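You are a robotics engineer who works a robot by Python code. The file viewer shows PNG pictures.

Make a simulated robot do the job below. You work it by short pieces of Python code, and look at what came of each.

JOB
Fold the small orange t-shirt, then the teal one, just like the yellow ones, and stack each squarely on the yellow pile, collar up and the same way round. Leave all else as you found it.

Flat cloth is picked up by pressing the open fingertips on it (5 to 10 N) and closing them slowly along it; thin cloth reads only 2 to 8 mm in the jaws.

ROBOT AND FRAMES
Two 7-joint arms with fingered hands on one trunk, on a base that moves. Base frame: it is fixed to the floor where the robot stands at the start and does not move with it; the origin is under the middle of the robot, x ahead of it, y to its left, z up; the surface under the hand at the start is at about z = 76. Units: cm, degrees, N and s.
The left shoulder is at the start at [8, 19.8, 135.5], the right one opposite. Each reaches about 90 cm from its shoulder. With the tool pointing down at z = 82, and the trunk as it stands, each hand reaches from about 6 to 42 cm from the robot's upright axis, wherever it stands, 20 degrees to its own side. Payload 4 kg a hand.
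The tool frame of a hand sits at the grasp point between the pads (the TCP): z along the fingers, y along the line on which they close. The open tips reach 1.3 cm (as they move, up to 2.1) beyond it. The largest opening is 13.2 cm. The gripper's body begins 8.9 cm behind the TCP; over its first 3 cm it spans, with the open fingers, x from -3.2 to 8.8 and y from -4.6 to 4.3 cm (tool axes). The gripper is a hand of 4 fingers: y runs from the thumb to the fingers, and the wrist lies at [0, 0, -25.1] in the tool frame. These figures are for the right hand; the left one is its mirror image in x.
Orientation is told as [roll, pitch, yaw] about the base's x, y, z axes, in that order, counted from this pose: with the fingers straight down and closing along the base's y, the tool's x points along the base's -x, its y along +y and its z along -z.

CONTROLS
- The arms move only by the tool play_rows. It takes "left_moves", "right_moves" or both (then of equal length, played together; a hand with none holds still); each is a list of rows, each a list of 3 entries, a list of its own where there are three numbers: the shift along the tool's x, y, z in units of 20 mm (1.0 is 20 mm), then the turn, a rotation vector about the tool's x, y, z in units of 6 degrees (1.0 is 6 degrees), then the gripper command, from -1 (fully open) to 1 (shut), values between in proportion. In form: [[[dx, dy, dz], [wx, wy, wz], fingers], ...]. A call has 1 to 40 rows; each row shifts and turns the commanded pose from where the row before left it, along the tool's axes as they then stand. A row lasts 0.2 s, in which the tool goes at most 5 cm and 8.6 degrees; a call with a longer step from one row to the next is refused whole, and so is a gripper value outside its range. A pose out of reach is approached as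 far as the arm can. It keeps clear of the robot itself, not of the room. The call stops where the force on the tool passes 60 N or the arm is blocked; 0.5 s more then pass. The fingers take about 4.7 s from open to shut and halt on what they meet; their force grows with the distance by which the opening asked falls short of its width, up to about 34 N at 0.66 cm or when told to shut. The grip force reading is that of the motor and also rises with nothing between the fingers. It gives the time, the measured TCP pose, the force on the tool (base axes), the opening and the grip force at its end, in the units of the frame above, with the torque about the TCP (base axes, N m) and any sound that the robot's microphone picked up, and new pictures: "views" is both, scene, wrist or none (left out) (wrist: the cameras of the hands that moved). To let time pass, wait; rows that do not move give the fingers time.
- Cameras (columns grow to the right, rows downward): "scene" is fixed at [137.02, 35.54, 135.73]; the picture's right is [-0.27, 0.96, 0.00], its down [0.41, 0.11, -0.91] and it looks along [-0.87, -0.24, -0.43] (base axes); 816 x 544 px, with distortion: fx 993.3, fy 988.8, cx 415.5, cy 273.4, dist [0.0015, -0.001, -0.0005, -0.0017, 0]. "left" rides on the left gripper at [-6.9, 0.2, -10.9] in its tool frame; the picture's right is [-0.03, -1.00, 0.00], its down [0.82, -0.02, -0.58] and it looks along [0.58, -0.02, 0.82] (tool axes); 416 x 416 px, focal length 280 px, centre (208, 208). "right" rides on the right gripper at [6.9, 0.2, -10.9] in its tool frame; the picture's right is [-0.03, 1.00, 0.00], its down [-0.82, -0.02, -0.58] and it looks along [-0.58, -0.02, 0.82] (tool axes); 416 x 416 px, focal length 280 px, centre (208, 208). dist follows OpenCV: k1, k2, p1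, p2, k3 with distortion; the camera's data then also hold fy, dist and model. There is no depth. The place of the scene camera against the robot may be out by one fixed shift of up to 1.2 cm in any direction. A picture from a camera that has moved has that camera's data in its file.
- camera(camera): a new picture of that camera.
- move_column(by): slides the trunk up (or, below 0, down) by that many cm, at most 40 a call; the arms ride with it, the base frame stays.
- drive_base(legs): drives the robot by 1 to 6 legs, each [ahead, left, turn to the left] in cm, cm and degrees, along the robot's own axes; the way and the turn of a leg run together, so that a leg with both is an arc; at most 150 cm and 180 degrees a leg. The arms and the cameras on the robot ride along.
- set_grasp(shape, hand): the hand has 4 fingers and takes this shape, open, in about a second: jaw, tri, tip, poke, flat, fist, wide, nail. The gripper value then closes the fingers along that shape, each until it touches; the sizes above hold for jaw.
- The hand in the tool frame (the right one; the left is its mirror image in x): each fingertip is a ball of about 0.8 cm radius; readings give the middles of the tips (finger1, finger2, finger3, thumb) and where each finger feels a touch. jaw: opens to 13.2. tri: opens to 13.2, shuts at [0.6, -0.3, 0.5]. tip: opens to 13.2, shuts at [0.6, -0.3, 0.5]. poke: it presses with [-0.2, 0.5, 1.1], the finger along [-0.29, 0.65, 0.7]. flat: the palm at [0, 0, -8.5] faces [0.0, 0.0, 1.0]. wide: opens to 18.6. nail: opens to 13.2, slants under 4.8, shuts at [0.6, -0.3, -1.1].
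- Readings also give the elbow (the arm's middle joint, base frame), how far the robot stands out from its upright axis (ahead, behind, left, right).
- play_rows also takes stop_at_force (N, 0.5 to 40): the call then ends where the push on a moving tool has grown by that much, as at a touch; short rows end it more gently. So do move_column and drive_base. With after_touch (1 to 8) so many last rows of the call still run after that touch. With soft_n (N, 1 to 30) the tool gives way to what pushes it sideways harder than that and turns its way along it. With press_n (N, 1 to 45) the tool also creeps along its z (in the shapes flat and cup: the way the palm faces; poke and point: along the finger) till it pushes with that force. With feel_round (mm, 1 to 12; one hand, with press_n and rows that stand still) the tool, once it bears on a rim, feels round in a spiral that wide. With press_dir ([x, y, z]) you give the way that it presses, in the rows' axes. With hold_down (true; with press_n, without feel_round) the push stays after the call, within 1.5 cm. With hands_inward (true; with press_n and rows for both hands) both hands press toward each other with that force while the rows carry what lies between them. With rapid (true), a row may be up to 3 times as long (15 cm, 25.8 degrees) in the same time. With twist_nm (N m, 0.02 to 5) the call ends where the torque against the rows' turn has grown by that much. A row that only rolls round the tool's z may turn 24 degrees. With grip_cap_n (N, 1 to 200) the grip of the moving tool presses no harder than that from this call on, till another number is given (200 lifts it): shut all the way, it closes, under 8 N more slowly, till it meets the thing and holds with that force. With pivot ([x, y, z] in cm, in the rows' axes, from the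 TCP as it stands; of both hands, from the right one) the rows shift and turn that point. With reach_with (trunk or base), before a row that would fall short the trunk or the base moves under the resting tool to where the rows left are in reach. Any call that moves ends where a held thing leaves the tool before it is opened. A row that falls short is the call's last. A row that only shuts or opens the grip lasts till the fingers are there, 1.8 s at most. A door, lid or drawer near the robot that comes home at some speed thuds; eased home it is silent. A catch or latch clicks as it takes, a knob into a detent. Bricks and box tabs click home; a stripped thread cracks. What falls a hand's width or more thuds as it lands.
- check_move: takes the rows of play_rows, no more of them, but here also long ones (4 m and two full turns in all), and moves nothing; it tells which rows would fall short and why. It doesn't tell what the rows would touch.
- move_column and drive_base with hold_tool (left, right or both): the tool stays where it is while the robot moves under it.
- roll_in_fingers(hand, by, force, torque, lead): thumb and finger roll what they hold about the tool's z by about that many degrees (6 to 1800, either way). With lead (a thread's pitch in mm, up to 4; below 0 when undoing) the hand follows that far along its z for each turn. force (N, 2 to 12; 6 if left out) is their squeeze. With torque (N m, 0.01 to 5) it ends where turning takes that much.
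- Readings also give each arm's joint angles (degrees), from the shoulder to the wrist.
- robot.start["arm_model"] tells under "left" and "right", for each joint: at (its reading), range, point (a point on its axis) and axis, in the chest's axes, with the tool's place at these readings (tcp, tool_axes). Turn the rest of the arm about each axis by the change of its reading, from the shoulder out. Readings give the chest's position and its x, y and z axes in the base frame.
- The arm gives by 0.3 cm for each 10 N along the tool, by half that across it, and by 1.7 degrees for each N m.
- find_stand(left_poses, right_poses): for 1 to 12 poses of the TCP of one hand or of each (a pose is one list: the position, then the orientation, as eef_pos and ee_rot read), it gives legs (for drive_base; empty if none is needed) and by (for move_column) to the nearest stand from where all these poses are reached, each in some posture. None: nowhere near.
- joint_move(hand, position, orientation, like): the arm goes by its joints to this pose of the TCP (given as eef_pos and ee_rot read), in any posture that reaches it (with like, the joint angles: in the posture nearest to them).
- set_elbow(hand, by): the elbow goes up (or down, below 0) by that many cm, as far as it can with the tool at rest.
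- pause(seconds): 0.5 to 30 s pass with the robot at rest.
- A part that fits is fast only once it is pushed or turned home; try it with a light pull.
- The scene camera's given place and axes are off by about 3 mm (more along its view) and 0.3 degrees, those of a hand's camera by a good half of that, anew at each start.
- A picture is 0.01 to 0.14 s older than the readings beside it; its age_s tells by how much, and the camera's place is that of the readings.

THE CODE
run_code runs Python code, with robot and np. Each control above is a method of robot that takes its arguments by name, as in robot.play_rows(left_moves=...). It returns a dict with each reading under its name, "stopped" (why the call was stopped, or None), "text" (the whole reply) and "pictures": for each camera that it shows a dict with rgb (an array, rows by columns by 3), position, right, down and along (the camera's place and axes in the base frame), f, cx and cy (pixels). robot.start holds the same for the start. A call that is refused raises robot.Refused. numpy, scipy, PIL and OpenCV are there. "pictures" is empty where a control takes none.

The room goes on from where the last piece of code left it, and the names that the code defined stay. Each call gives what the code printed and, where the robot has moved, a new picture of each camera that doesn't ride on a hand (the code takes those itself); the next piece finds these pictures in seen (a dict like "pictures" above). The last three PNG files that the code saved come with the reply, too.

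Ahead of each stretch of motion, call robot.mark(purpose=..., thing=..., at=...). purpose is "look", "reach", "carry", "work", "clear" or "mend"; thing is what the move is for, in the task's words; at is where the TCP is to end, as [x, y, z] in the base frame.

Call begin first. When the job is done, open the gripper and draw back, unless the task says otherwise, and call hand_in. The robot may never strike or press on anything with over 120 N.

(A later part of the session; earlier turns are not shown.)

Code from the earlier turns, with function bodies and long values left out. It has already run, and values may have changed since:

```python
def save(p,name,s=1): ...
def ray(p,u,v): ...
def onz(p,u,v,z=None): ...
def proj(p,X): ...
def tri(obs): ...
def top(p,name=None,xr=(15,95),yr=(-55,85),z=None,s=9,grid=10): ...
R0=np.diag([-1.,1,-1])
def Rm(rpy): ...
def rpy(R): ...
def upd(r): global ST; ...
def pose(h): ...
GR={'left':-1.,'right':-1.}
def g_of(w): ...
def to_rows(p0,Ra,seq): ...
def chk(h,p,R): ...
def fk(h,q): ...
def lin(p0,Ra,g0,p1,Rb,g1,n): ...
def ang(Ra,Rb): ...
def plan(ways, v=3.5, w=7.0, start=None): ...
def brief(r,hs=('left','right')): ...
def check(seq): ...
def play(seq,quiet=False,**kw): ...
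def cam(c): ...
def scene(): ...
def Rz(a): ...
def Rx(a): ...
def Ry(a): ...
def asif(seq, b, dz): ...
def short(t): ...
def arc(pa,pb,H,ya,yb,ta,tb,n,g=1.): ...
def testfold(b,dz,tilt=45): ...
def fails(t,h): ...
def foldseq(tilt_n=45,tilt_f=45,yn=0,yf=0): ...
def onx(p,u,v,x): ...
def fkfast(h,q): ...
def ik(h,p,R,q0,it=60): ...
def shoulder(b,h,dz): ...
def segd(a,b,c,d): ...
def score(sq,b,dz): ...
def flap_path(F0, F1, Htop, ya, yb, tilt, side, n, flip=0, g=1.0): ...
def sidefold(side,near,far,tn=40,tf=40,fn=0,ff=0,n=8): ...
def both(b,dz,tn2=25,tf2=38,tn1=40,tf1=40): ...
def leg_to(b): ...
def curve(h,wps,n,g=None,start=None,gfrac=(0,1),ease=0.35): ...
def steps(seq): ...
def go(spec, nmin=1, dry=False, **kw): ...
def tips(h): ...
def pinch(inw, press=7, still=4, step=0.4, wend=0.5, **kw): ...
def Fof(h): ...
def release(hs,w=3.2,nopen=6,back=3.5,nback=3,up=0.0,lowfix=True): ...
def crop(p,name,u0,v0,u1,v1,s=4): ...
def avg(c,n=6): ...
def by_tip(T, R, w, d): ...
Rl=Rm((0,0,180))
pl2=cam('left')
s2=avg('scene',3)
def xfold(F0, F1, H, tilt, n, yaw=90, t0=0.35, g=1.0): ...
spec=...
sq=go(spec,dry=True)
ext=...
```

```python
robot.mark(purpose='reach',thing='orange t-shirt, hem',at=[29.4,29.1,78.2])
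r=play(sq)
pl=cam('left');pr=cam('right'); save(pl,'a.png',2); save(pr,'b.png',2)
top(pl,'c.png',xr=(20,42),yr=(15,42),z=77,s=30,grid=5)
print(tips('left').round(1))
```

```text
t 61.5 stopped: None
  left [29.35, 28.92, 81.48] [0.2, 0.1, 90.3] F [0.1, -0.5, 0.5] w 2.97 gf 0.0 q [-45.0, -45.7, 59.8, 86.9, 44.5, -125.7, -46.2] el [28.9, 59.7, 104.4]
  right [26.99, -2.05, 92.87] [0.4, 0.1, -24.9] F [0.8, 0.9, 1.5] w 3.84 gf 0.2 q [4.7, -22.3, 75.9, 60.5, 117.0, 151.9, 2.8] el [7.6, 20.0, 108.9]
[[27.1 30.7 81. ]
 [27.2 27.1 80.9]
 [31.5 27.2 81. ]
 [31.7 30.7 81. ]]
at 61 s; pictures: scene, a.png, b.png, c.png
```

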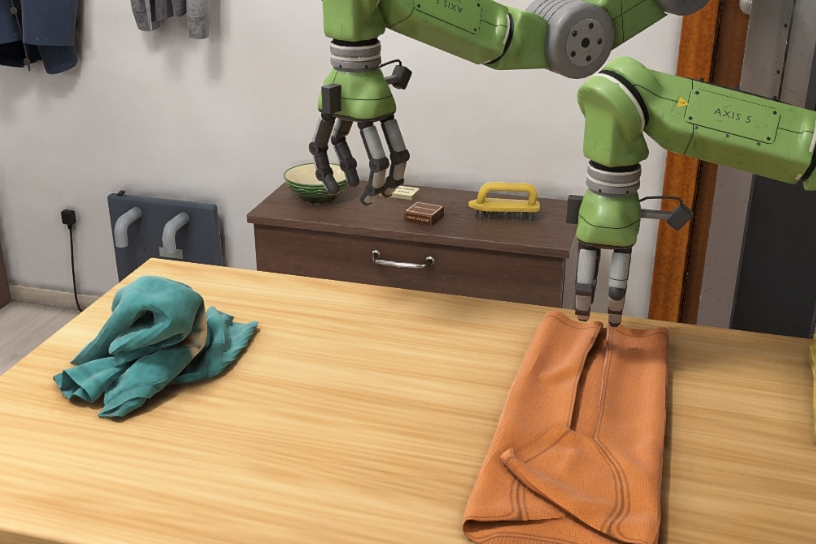

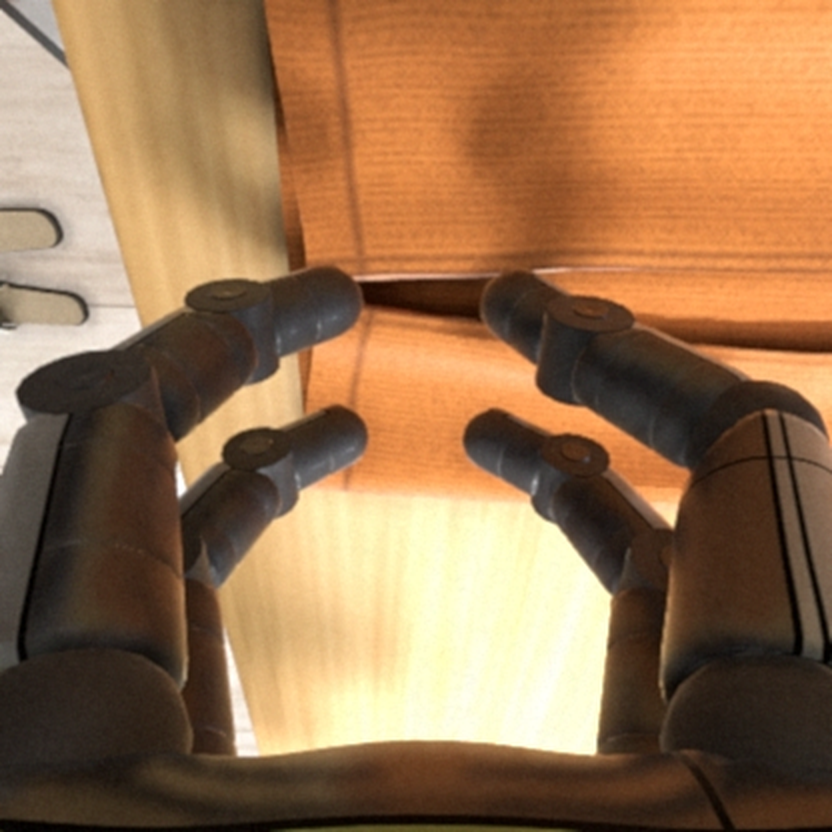

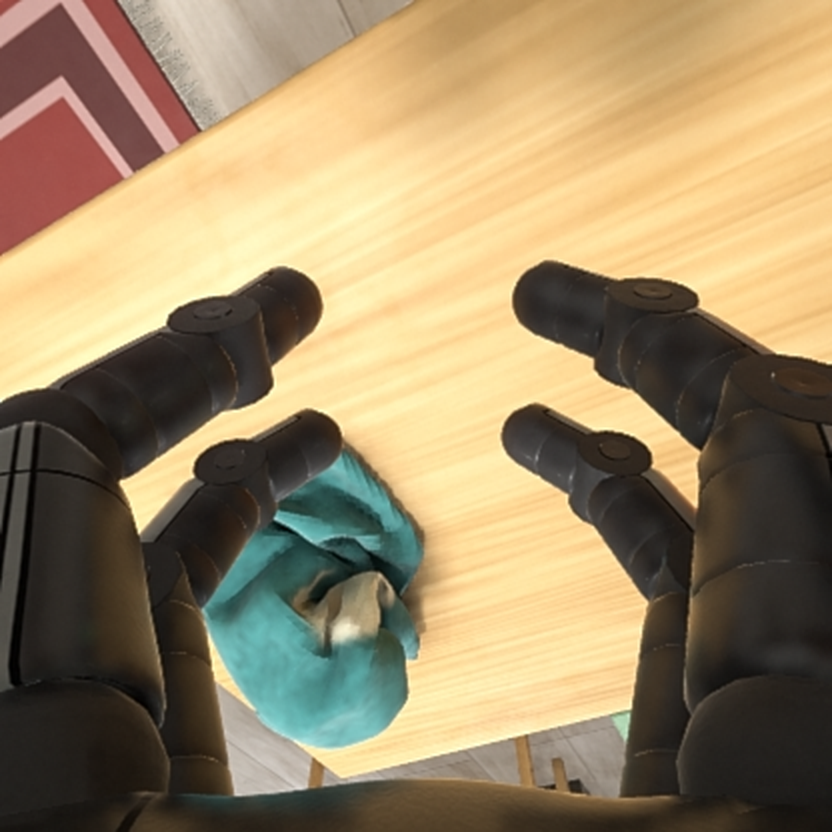

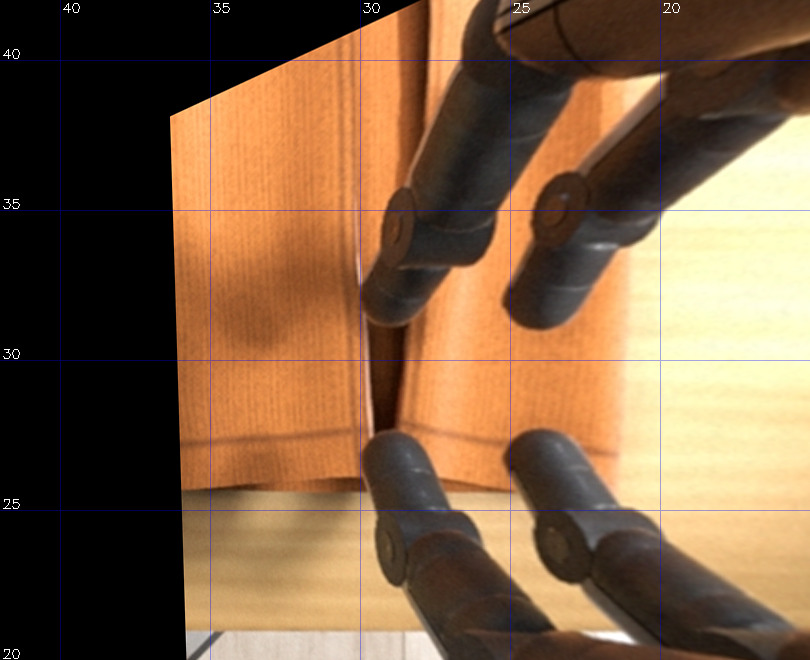

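```python
r=go({'left':([((29.3,29.2,78.3),(0,0,90))],g_of(3.6))},nmin=4)
r=pinch({'left':(1,0,0)},press=8)
pl=cam('left'); save(pl,'a.png',2)
F0=pose('left')[0]*[1,1,0]+[0,0,77.3]
hf=xfold(F0,(62.9,29.2,80.2),13,32,20)
robot.mark(purpose='work',thing='orange t-shirt, half fold',at=[63.2,29.2,80.6])
r=play({'left':hf[:8]})
pl=cam('left'); save(pl,'b.png',2)
```

```text
t 63.3 stopped: None
  left [29.43, 29.32, 78.33] [-0.3, -0.1, 89.8] F [-1.0, -1.8, 0.6] w 3.54 gf 0.0 q [-45.3, -43.6, 54.7, 85.5, 40.1, -119.3, -50.3] el [28.9, 60.1, 103.6]
t 66.5 stopped: None
  left [30.82, 29.21, 77.49] [-0.2, 0.1, 89.7] F [-5.1, -1.4, 7.8] w 1.38 gf 34.1 q [-42.0, -42.4, 53.0, 85.0, 39.2, -117.3, -54.7] el [28.7, 60.0, 103.3]
t 68.7 stopped: None
  left [42.31, 29.32, 90.88] [2.6, -0.1, 90.1] F [-1.9, -0.5, -1.5] w 1.35 gf 34.8 q [-16.8, -46.8, 79.9, 78.9, 63.8, -149.5, -56.6] el [29.0, 55.3, 107.9]
at 69 s; pictures: scene, a.png, b.png
```

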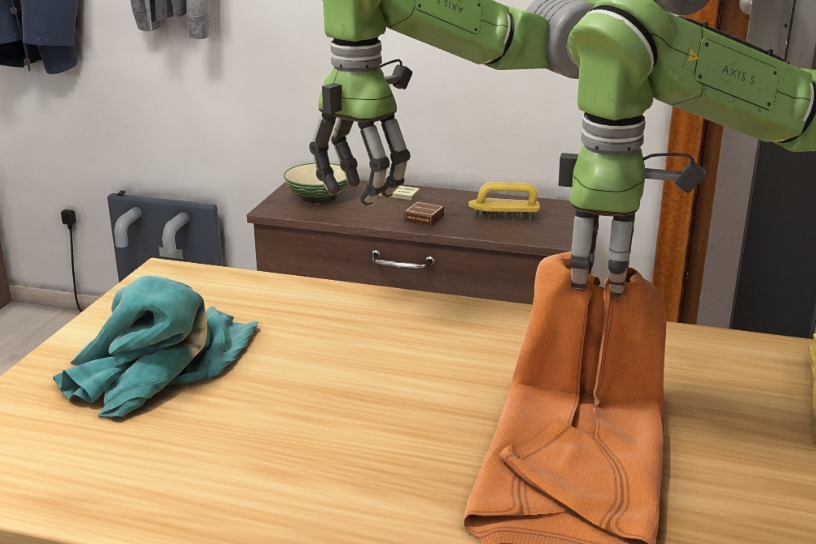

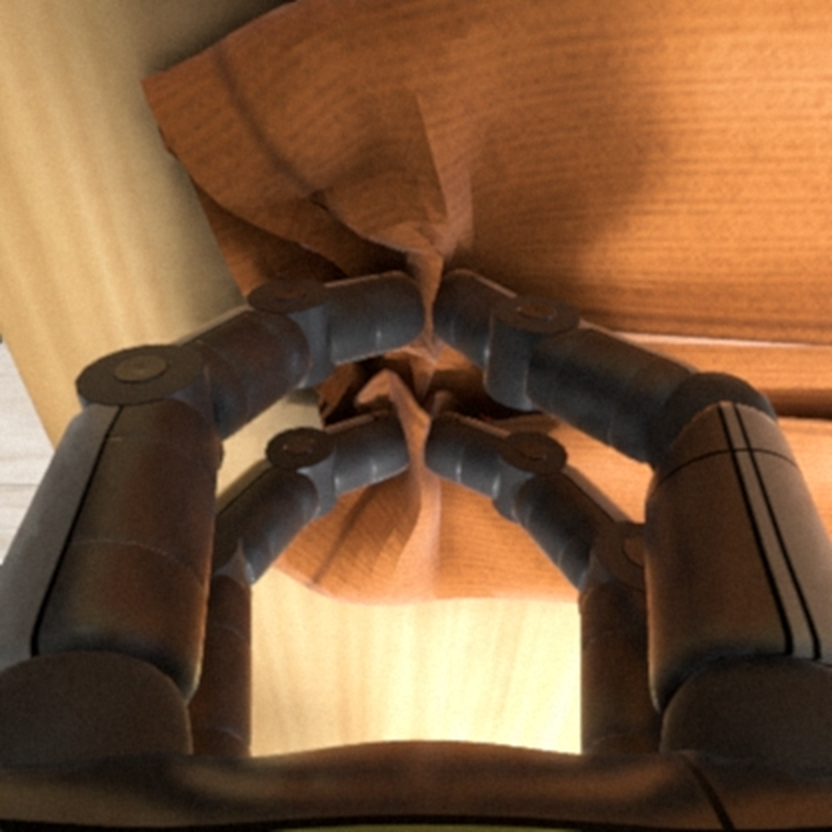

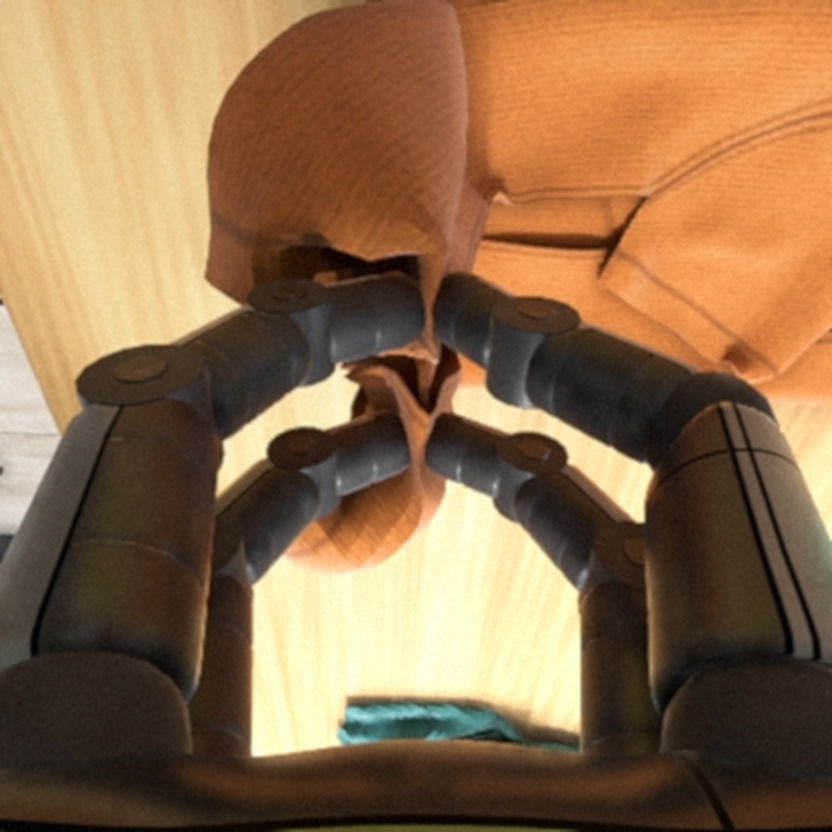

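```python
r=play({'left':hf[8:]})
pl=cam('left');pr=cam('right'); save(pl,'a.png',2); s1=avg('scene',3); crop(s1,'b.png',440,330,720,544,4); top(s1,'c.png',xr=(35,75),yr=(10,50),z=77,s=22,grid=5)
```

```text
t 71.9 stopped: None
  left [63.25, 29.25, 80.53] [32.0, -0.1, 90.0] F [-0.8, -0.8, -0.6] w 1.35 gf 33.8 q [15.5, 30.3, 29.6, 18.4, 65.8, -135.2, -100.1] el [50.8, 43.4, 111.7]
at 72 s; pictures: scene, a.png, b.png, c.png
```

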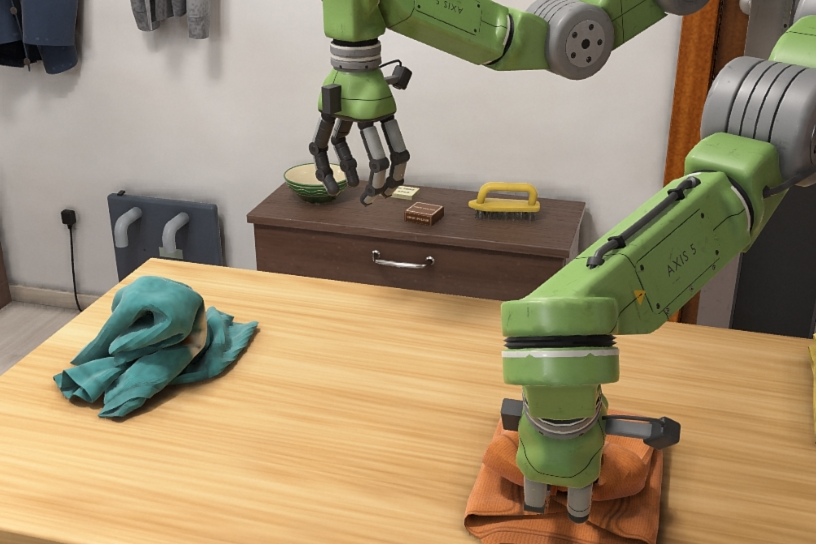

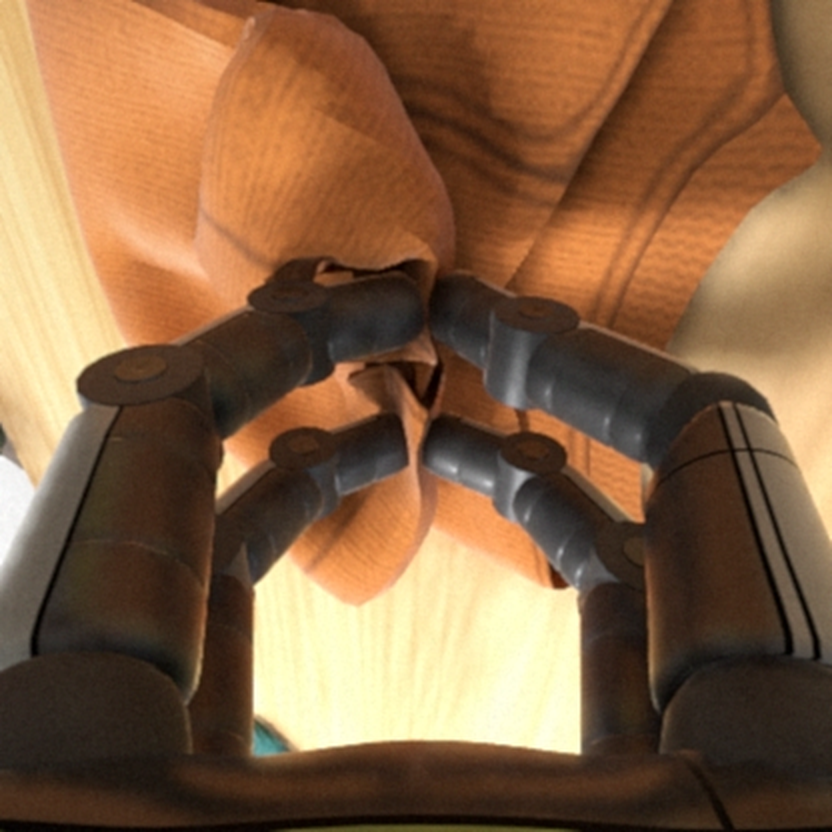

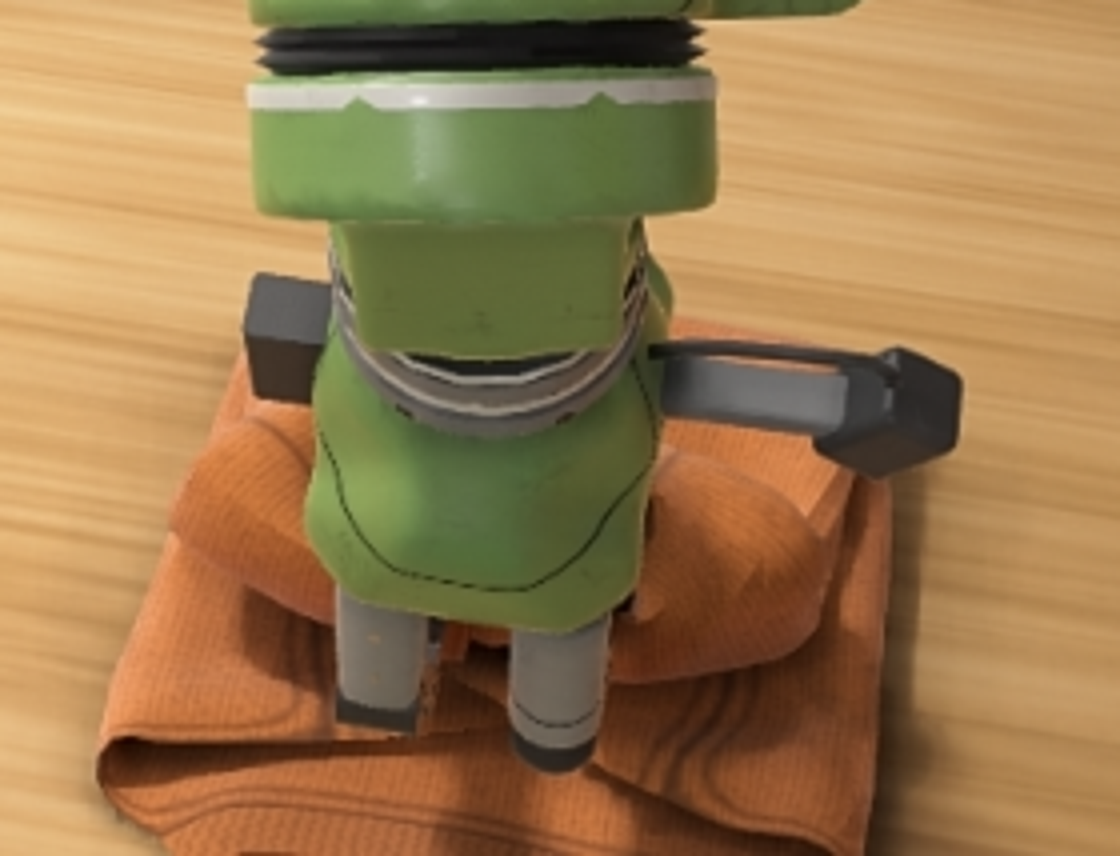

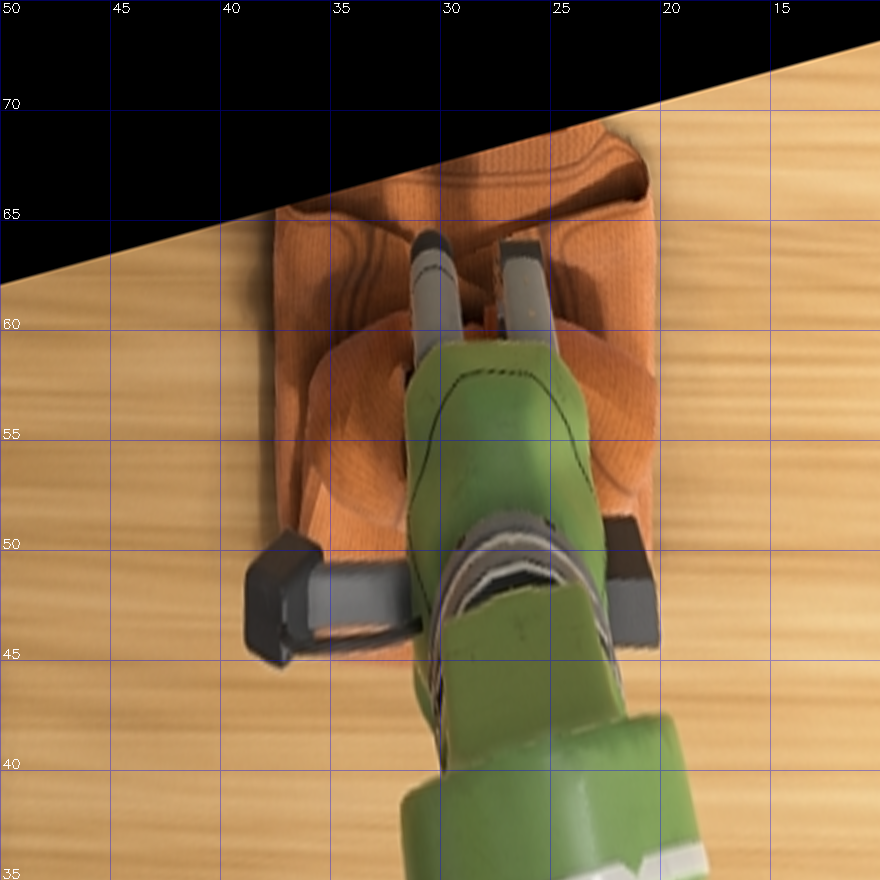

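```python
robot.mark(purpose='work',thing='orange t-shirt, smooth the hem',at=[61,29.2,82])
sq={'left':curve('left',[((62.8,29.2,81.3),Ry(22)@Rm((0,0,90))),((61,29.2,82.2),(0,0,90))],13,g=g_of(7.0),gfrac=(0,0.9))}
r=play(sq)
pl=cam('left'); save(pl,'a.png',2); s1=avg('scene',3); crop(s1,'b.png',440,330,720,544,4)
print(tips('left').round(1))
```

```text
t 74.8 stopped: None
  left [60.89, 29.23, 82.32] [-0.2, 0.2, 90.2] F [0.1, -0.3, -1.0] w 7.05 gf 0.0 q [5.0, -13.1, 55.9, 58.2, 44.1, -125.4, -96.5] el [36.9, 48.8, 105.3]
[[56.6 31.  81.8]
 [56.7 27.4 81.7]
 [65.2 27.4 81.7]
 [65.2 31.2 81.7]]
at 75 s; pictures: scene, a.png, b.png
```

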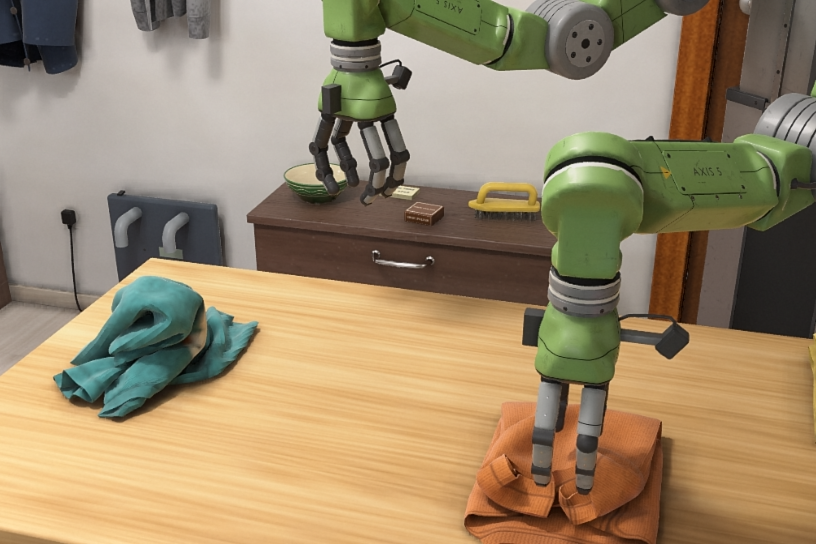

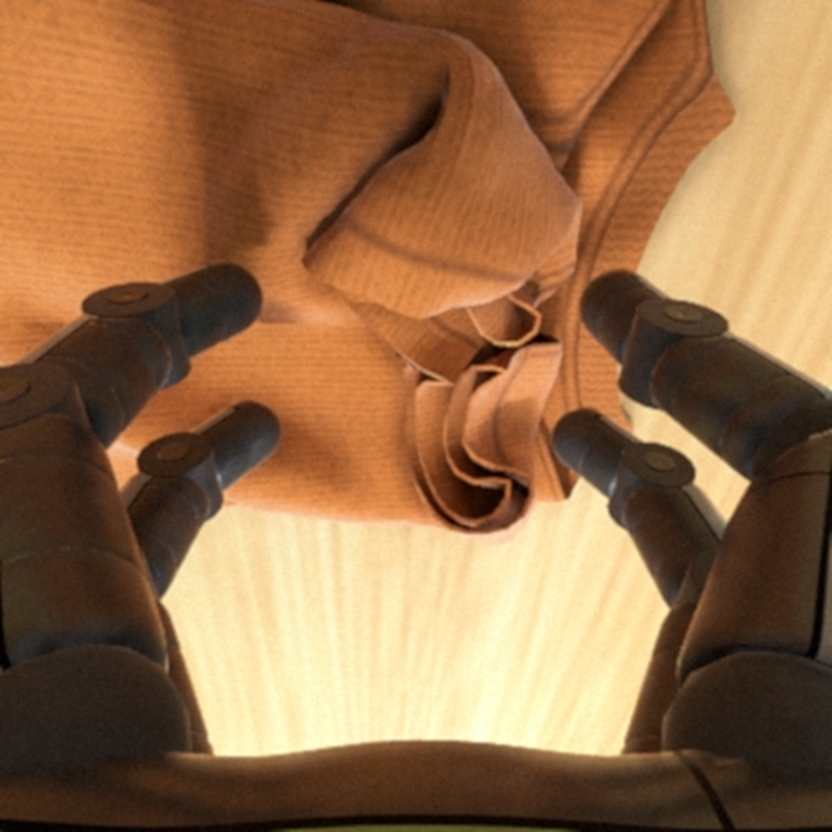

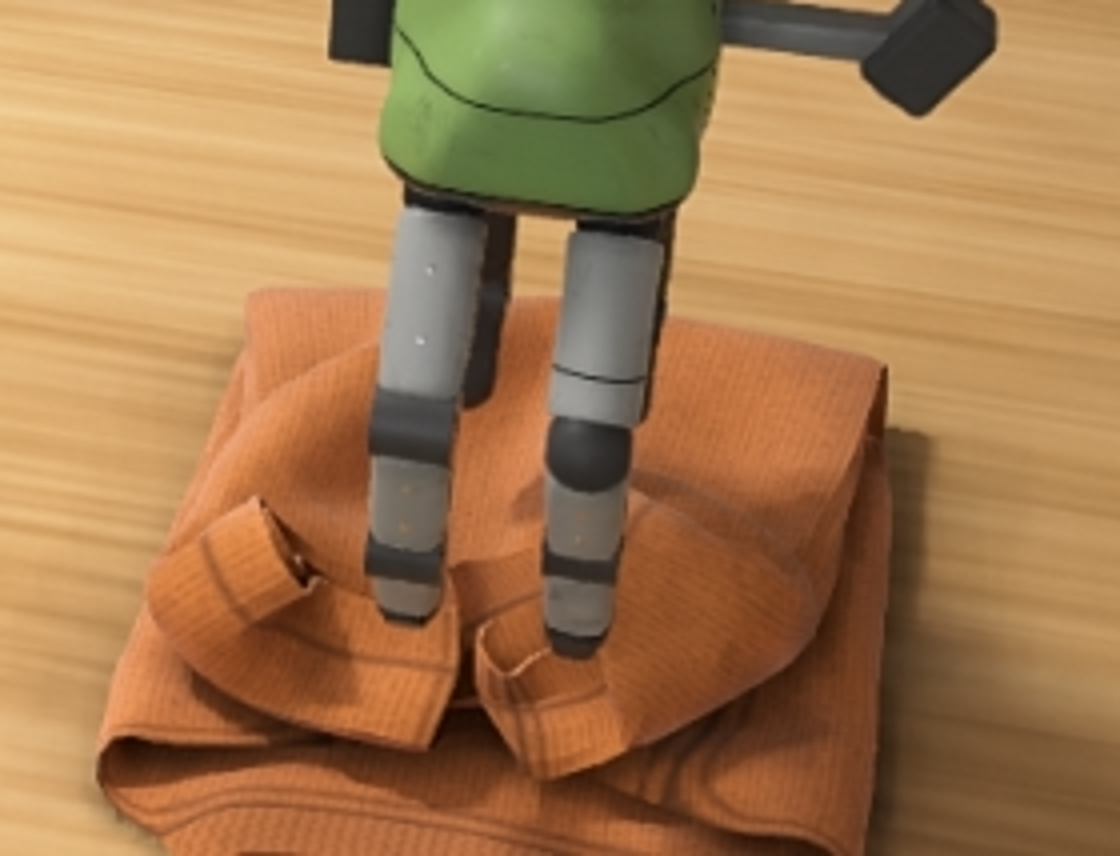

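```python
def sc(u,v,u0=440,v0=330,s=4): return (s1,u0+u/s,v0+v/s)
print('ear tip',tri([sc(632,490),(pl,152,128)]))
print('ear outer',tri([sc(812,610),(pl,232,20)]))
print('L flap corner',tri([sc(478,632),(pl,262,172)]),tri([sc(513,675),(pl,270,160)]))
print('R flap corner',tri([sc(432,748),(pl,280,172)]))
print('R corner top',tri([sc(258,497),(pl,240,264)]),tri([sc(316,580),(pl,257,242)]))
print('hem mid',tri([sc(452,565),(pl,208,185)]))
print('fold corners',onz(s1,661.5,421.5,78.7),onz(s1,502,403,78.7),onz(s1,662,437,76.2))
print('collar tip',onz(pl,367,56,76.4))
```

```text
ear tip (array([58.21113457, 31.44600859, 80.49429062]), [0.03904006736636084, 0.039040067366354604])
ear outer (array([61.5949494 , 35.77155695, 80.38787983]), [0.054527979430678206, 0.05452797943067902])
L flap corner (array([63.75452952, 28.76261154, 79.77421262]), [0.18971015863008506, 0.18971015863007862]) (array([64.23869244, 29.47075029, 79.24688087]), [0.032835277427191396, 0.03283527742719641])
R flap corner (array([65.37684184, 27.92223312, 77.71716494]), [0.006884470171896273, 0.006884470171892329])
R corner top (array([62.82703488, 23.47223692, 81.66626234]), [0.30260306067901843, 0.3026030606790122]) (array([63.91912453, 24.85471677, 80.74098419]), [0.041510011426410476, 0.0415100114264051])
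hem mid (array([60.87389877, 27.71097025, 79.39967969]), [0.13311383797430554, 0.1331138379742984])
fold corners [48.41216407 36.95659706 78.7       ] [49.34321771 20.53285603 78.7       ] [47.45287637 37.21732405 76.2       ]
collar tip [69.16695705 34.23220667 76.4       ]
at 75 s; pictures: none, as the robot has not moved
```

```python
def sweep_pose(T,dirdeg,w,tilt=11,flip=0):
    # hand whose trailing tips are at T, sweeping along the heading dirdeg; flip picks the hand's yaw
    d=Rz(dirdeg)@np.array([1.,0,0]); R=Rz(dirdeg)@Ry(-tilt)@Rz(90+flip)@R0
    return by_tip(T,R,w,d),R
w=7.05
p1,Ra=sweep_pose((56.2,30.2,79.6),20,w,8); p2,_=sweep_pose((62,32.3,79.5),20,w,8); p3,Rb=sweep_pose((67.3,33.6,79.0),10,w,8)
p4,Rc=sweep_pose((58.8,25.2,83),-3,w,8)
sq={'left':curve('left',[(p1,Ra)],4)}
sq['left']+=lin(*sq['left'][-1],p2,Ra,GR['left'],6); sq['left']+=lin(*sq['left'][-1],p3,Rb,GR['left'],6)
sq['left']+=curve('left',[(p3+[0.5,0,3.5],None),((p3+p4)/2+[0,0,4],None),(p4+[0,0,1],Rc)],8,start=sq['left'][-1],ease=0.2)
t=check(sq); print(steps(sq),short(t))
if 'every row' in t:
    r=play(sq)
    pl=cam('left'); save(pl,'a.png',2); s1=avg('scene',3); crop(s1,'b.png',440,330,720,544,4)
```

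```text
{'left': (np.float64(3.11), np.float64(6.09), 24)} every row is in reach
t 80.2 stopped: None
  left [63.05, 24.91, 85.03] [-7.9, -0.3, 87.1] F [-0.1, 0.7, 1.1] w 7.08 gf 0.0 q [-0.5, -8.4, 55.9, 56.4, 36.1, -121.3, -97.7] el [37.8, 46.6, 106.2]
at 80 s; pictures: scene, a.png, b.png
```

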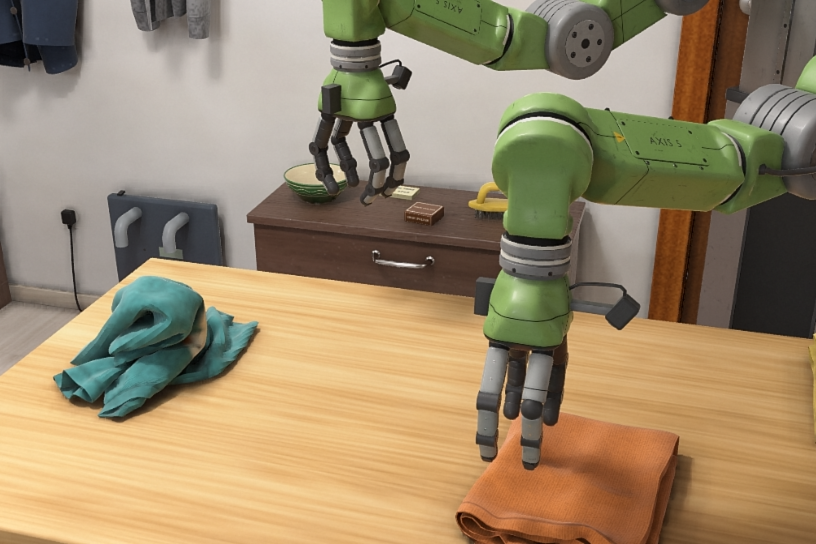

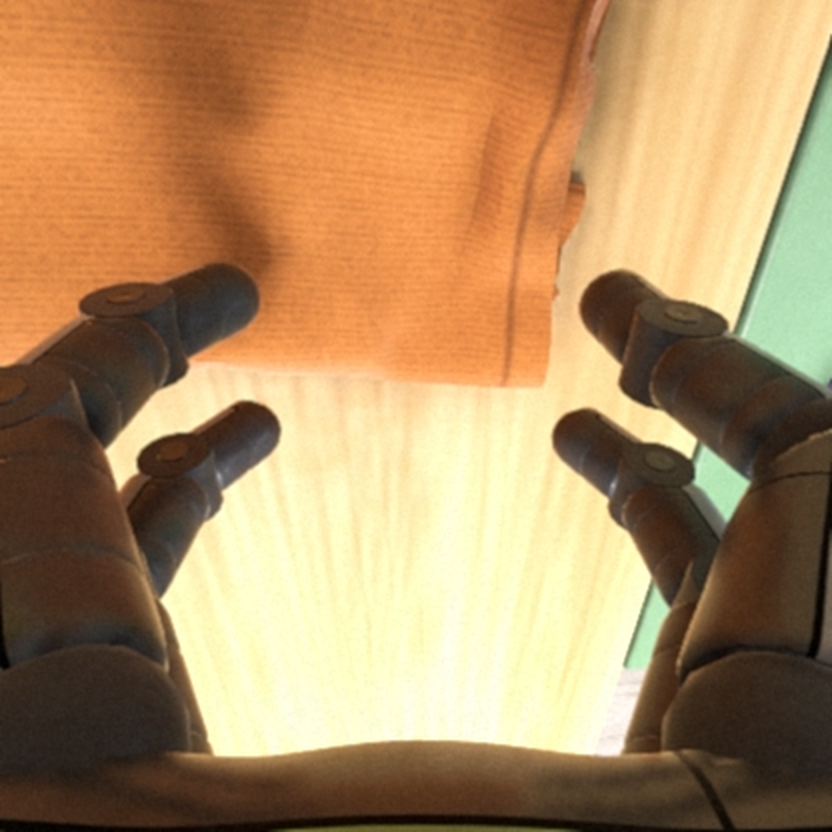

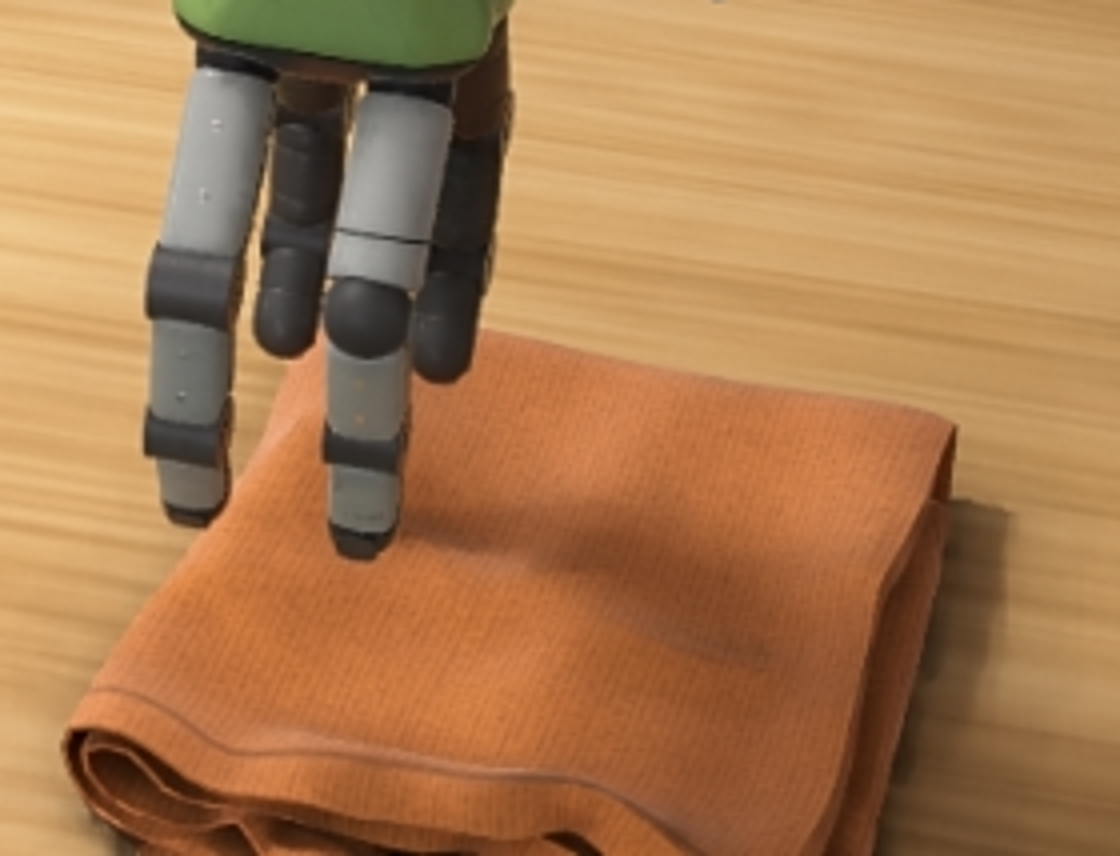

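```python
top(pl,'a.png',xr=(45,78),yr=(12,45),z=78.3,s=28,grid=5); top(s1,'b.png',xr=(45,78),yr=(12,45),z=78.3,s=28,grid=5)
print('hem R corner',tri([sc(68,735),(pl,272,193)]))
print('collar tip',onz(pl,292,91,76.4),onz(pl,279,147,76.4))
print('fold L',onz(s1,679,436.5,78.7),onz(s1,675,455,76.3))
pr=cam('right'); save(pr,'c.png',2)
```

```text
hem R corner (array([68.54288129, 20.28524088, 78.8393077 ]), [0.06350941873506905, 0.06350941873506961])
collar tip [70.05646618 26.95950484 76.4       ] [69.63543132 22.90191492 76.4       ]
fold L [50.69101407 38.78598481 78.7       ] [50.50714958 38.6502974  76.3       ]
at 80 s; pictures: a.png, b.png, c.png
```

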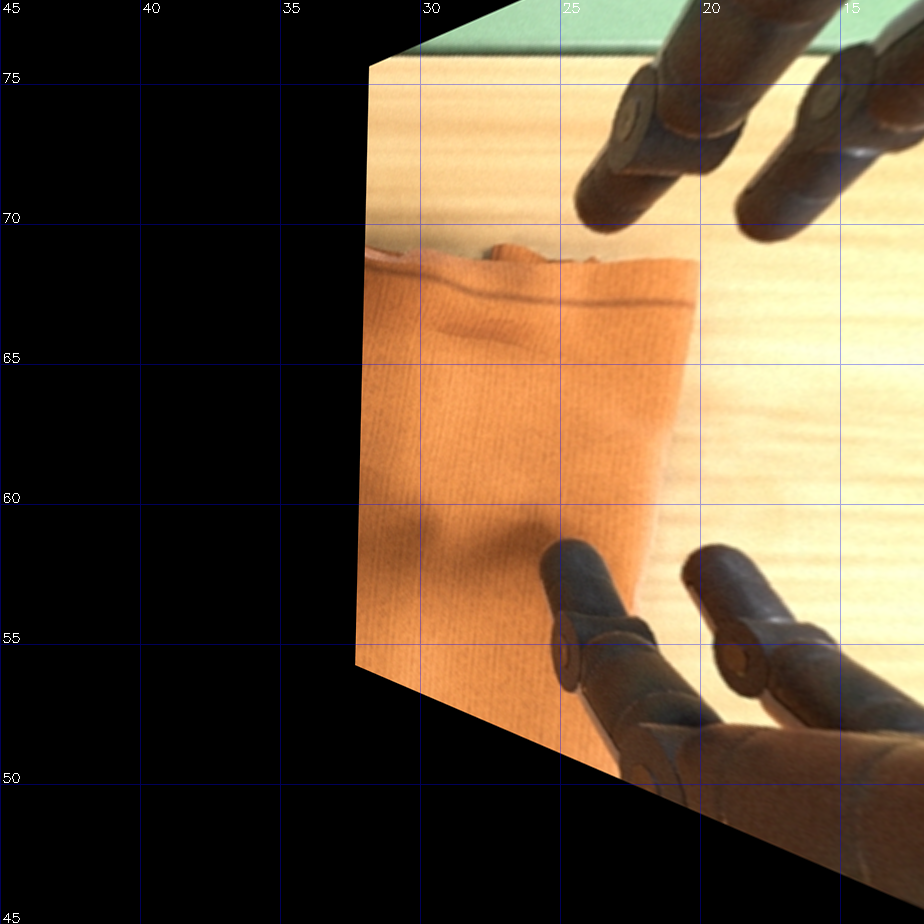

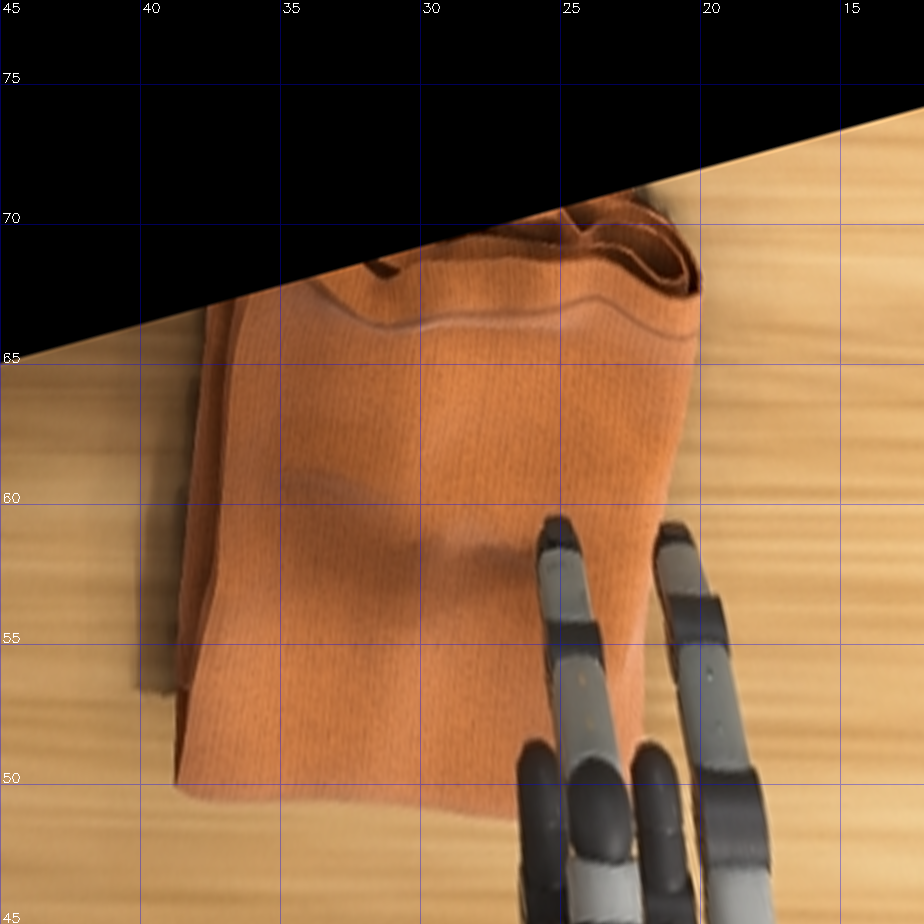

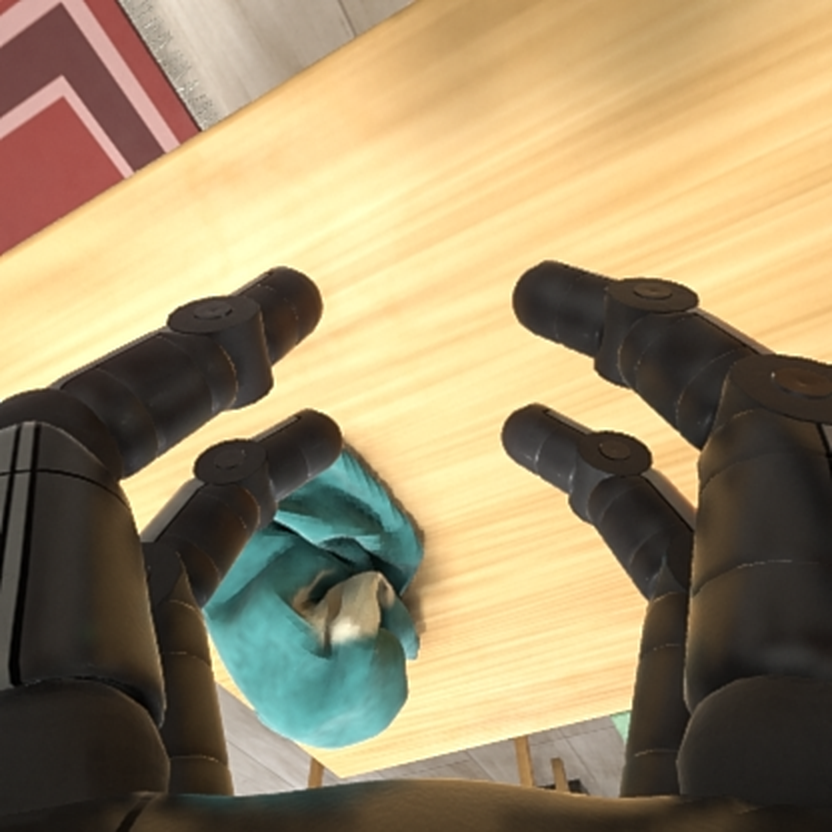

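```python
def HX(tilt,yaw,head=0): return Rz(head)@Ry(-tilt)@Rz(yaw)@R0   # closes along x; tilt>0: fingers point ahead
def carrytest(b,dz,tend=50):
    L=[((50,30.4,83),HX(14,90,-4)),((49,30.4,77.7),HX(33,90,-4)),((53,30,88),HX(25,90,-4)),((58,30,97),HX(5,90)),((56,38,101),HX(0,150)),((52,50,102),HX(0,210)),((47,62.7,102),HX(0,270)),((44,62.7,97),HX(10,270)),((35,62.7,91),HX(32,270)),((28.5,62.7,83),HX(tend,270)),((23,62.7,86),HX(tend,270)),((30,62.7,90),HX(10,270))]
    sq=asif({'left':[(np.array(p,float),R,0) for p,R in L]},b,dz)
    sq['right']=[(*pose('right'),GR['right'])]*len(L)
    return check(sq)
for b in [(-4,8,0),(-4,12,0),(-8,12,0),(-8,16,0),(-4,12,15),(-8,16,15),(-12,20,0),(-12,25,10)]:
    for dz in (0,4,8):
        print(b,dz,fails(carrytest(b,dz),'left'))
```

```text
(-4, 8, 0) 0 ([], '')
(-4, 8, 0) 4 ([2], 'row 2: joint 7 at its end (1 is at the shoulder)')
(-4, 8, 0) 8 ([2], 'row 2: joint 7 at its end (1 is at the shoulder)')
(-4, 12, 0) 0 ([], '')
(-4, 12, 0) 4 ([], '')
(-4, 12, 0) 8 ([], '')
(-8, 12, 0) 0 ([], '')
(-8, 12, 0) 4 ([], '')
(-8, 12, 0) 8 ([], '')
(-8, 16, 0) 0 ([], '')
(-8, 16, 0) 4 ([], '')
(-8, 16, 0) 8 ([], '')
(-4, 12, 15) 0 ([], '')
(-4, 12, 15) 4 ([], '')
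(-4, 12, 15) 8 ([], '')
(-8, 16, 15) 0 ([], '')
(-8, 16, 15) 4 ([], '')
(-8, 16, 15) 8 ([], '')
(-12, 20, 0) 0 ([], '')
(-12, 20, 0) 4 ([], '')
(-12, 20, 0) 8 ([], '')
(-12, 25, 10) 0 ([4, 5], 'row 4: the arm is stretched')
(-12, 25, 10) 4 ([4, 5], 'row 4: the arm is stretched')
(-12, 25, 10) 8 ([4, 5], 'row 4: the arm is stretched')
at 80 s; pictures: scene
```

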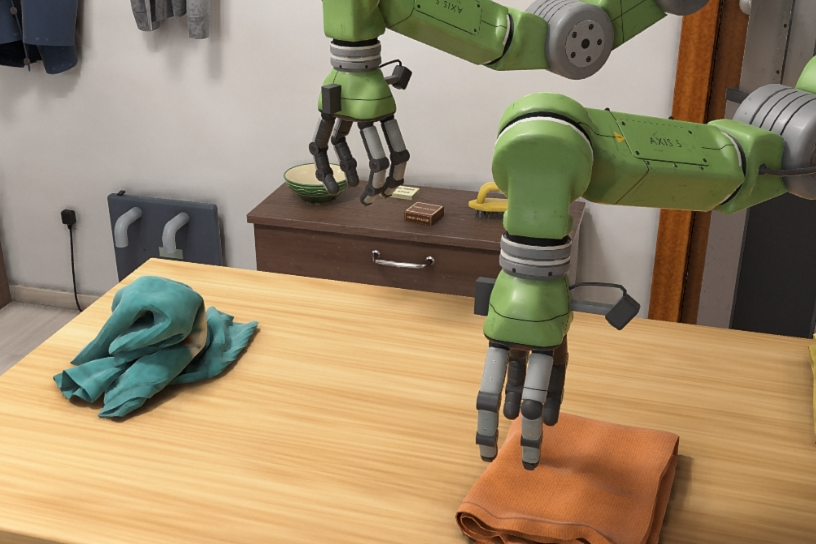

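```python
robot.mark(purpose='reach',thing='folded orange t-shirt',at=[50,30.4,78])
lg=leg_to((-5,14,0)); print(lg)
r=upd(robot.drive_base(legs=[lg])); brief(r); print(r['robot x, y, heading'])
pl0=cam('left')
r=go({'left':([((50.2,30.4,84),HX(12,90,-4))],g_of(3.9))})
pl=cam('left'); save(pl,'a.png',2); s1=avg('scene',3)
top(pl,'b.png',xr=(40,78),yr=(12,45),z=77.6,s=26,grid=5); top(pl0,'c.png',xr=(40,78),yr=(12,45),z=77.6,s=26,grid=5)
print(tips('left').round(1))
```

```text
[-1.2111168133973553, -36.59392576817429, 44.30000000000001]
t 82.9 stopped: None
  left [48.92, 37.18, 85.01] [-7.8, -0.1, 131.8] F [-0.3, -1.7, 0.9] w 7.08 gf 0.1 q [-0.5, -8.5, 56.0, 56.4, 36.3, -121.3, -97.6] el [15.7, 34.7, 106.2]
  right [42.18, -7.35, 92.9] [0.3, 0.1, 19.8] F [-0.2, 0.4, 1.5] w 3.84 gf 0.0 q [4.7, -22.5, 75.7, 61.1, 116.6, 152.3, 2.3] el [12.8, -5.4, 108.8]
[-4.91, 15.09, 0.6]
t 84.8 stopped: None
  left [50.2, 30.25, 83.97] [-12.0, -0.1, 85.9] F [-1.0, 0.5, 0.1] w 3.81 gf 0.1 q [-6.1, -8.6, 49.4, 63.8, 36.6, -112.9, -141.5] el [14.5, 33.6, 104.5]
[[47.8 32.2 82.9]
 [47.5 28.7 82.9]
 [52.8 28.3 84.1]
 [53.1 31.9 84. ]]
at 85 s; pictures: scene, a.png, b.png, c.png
```

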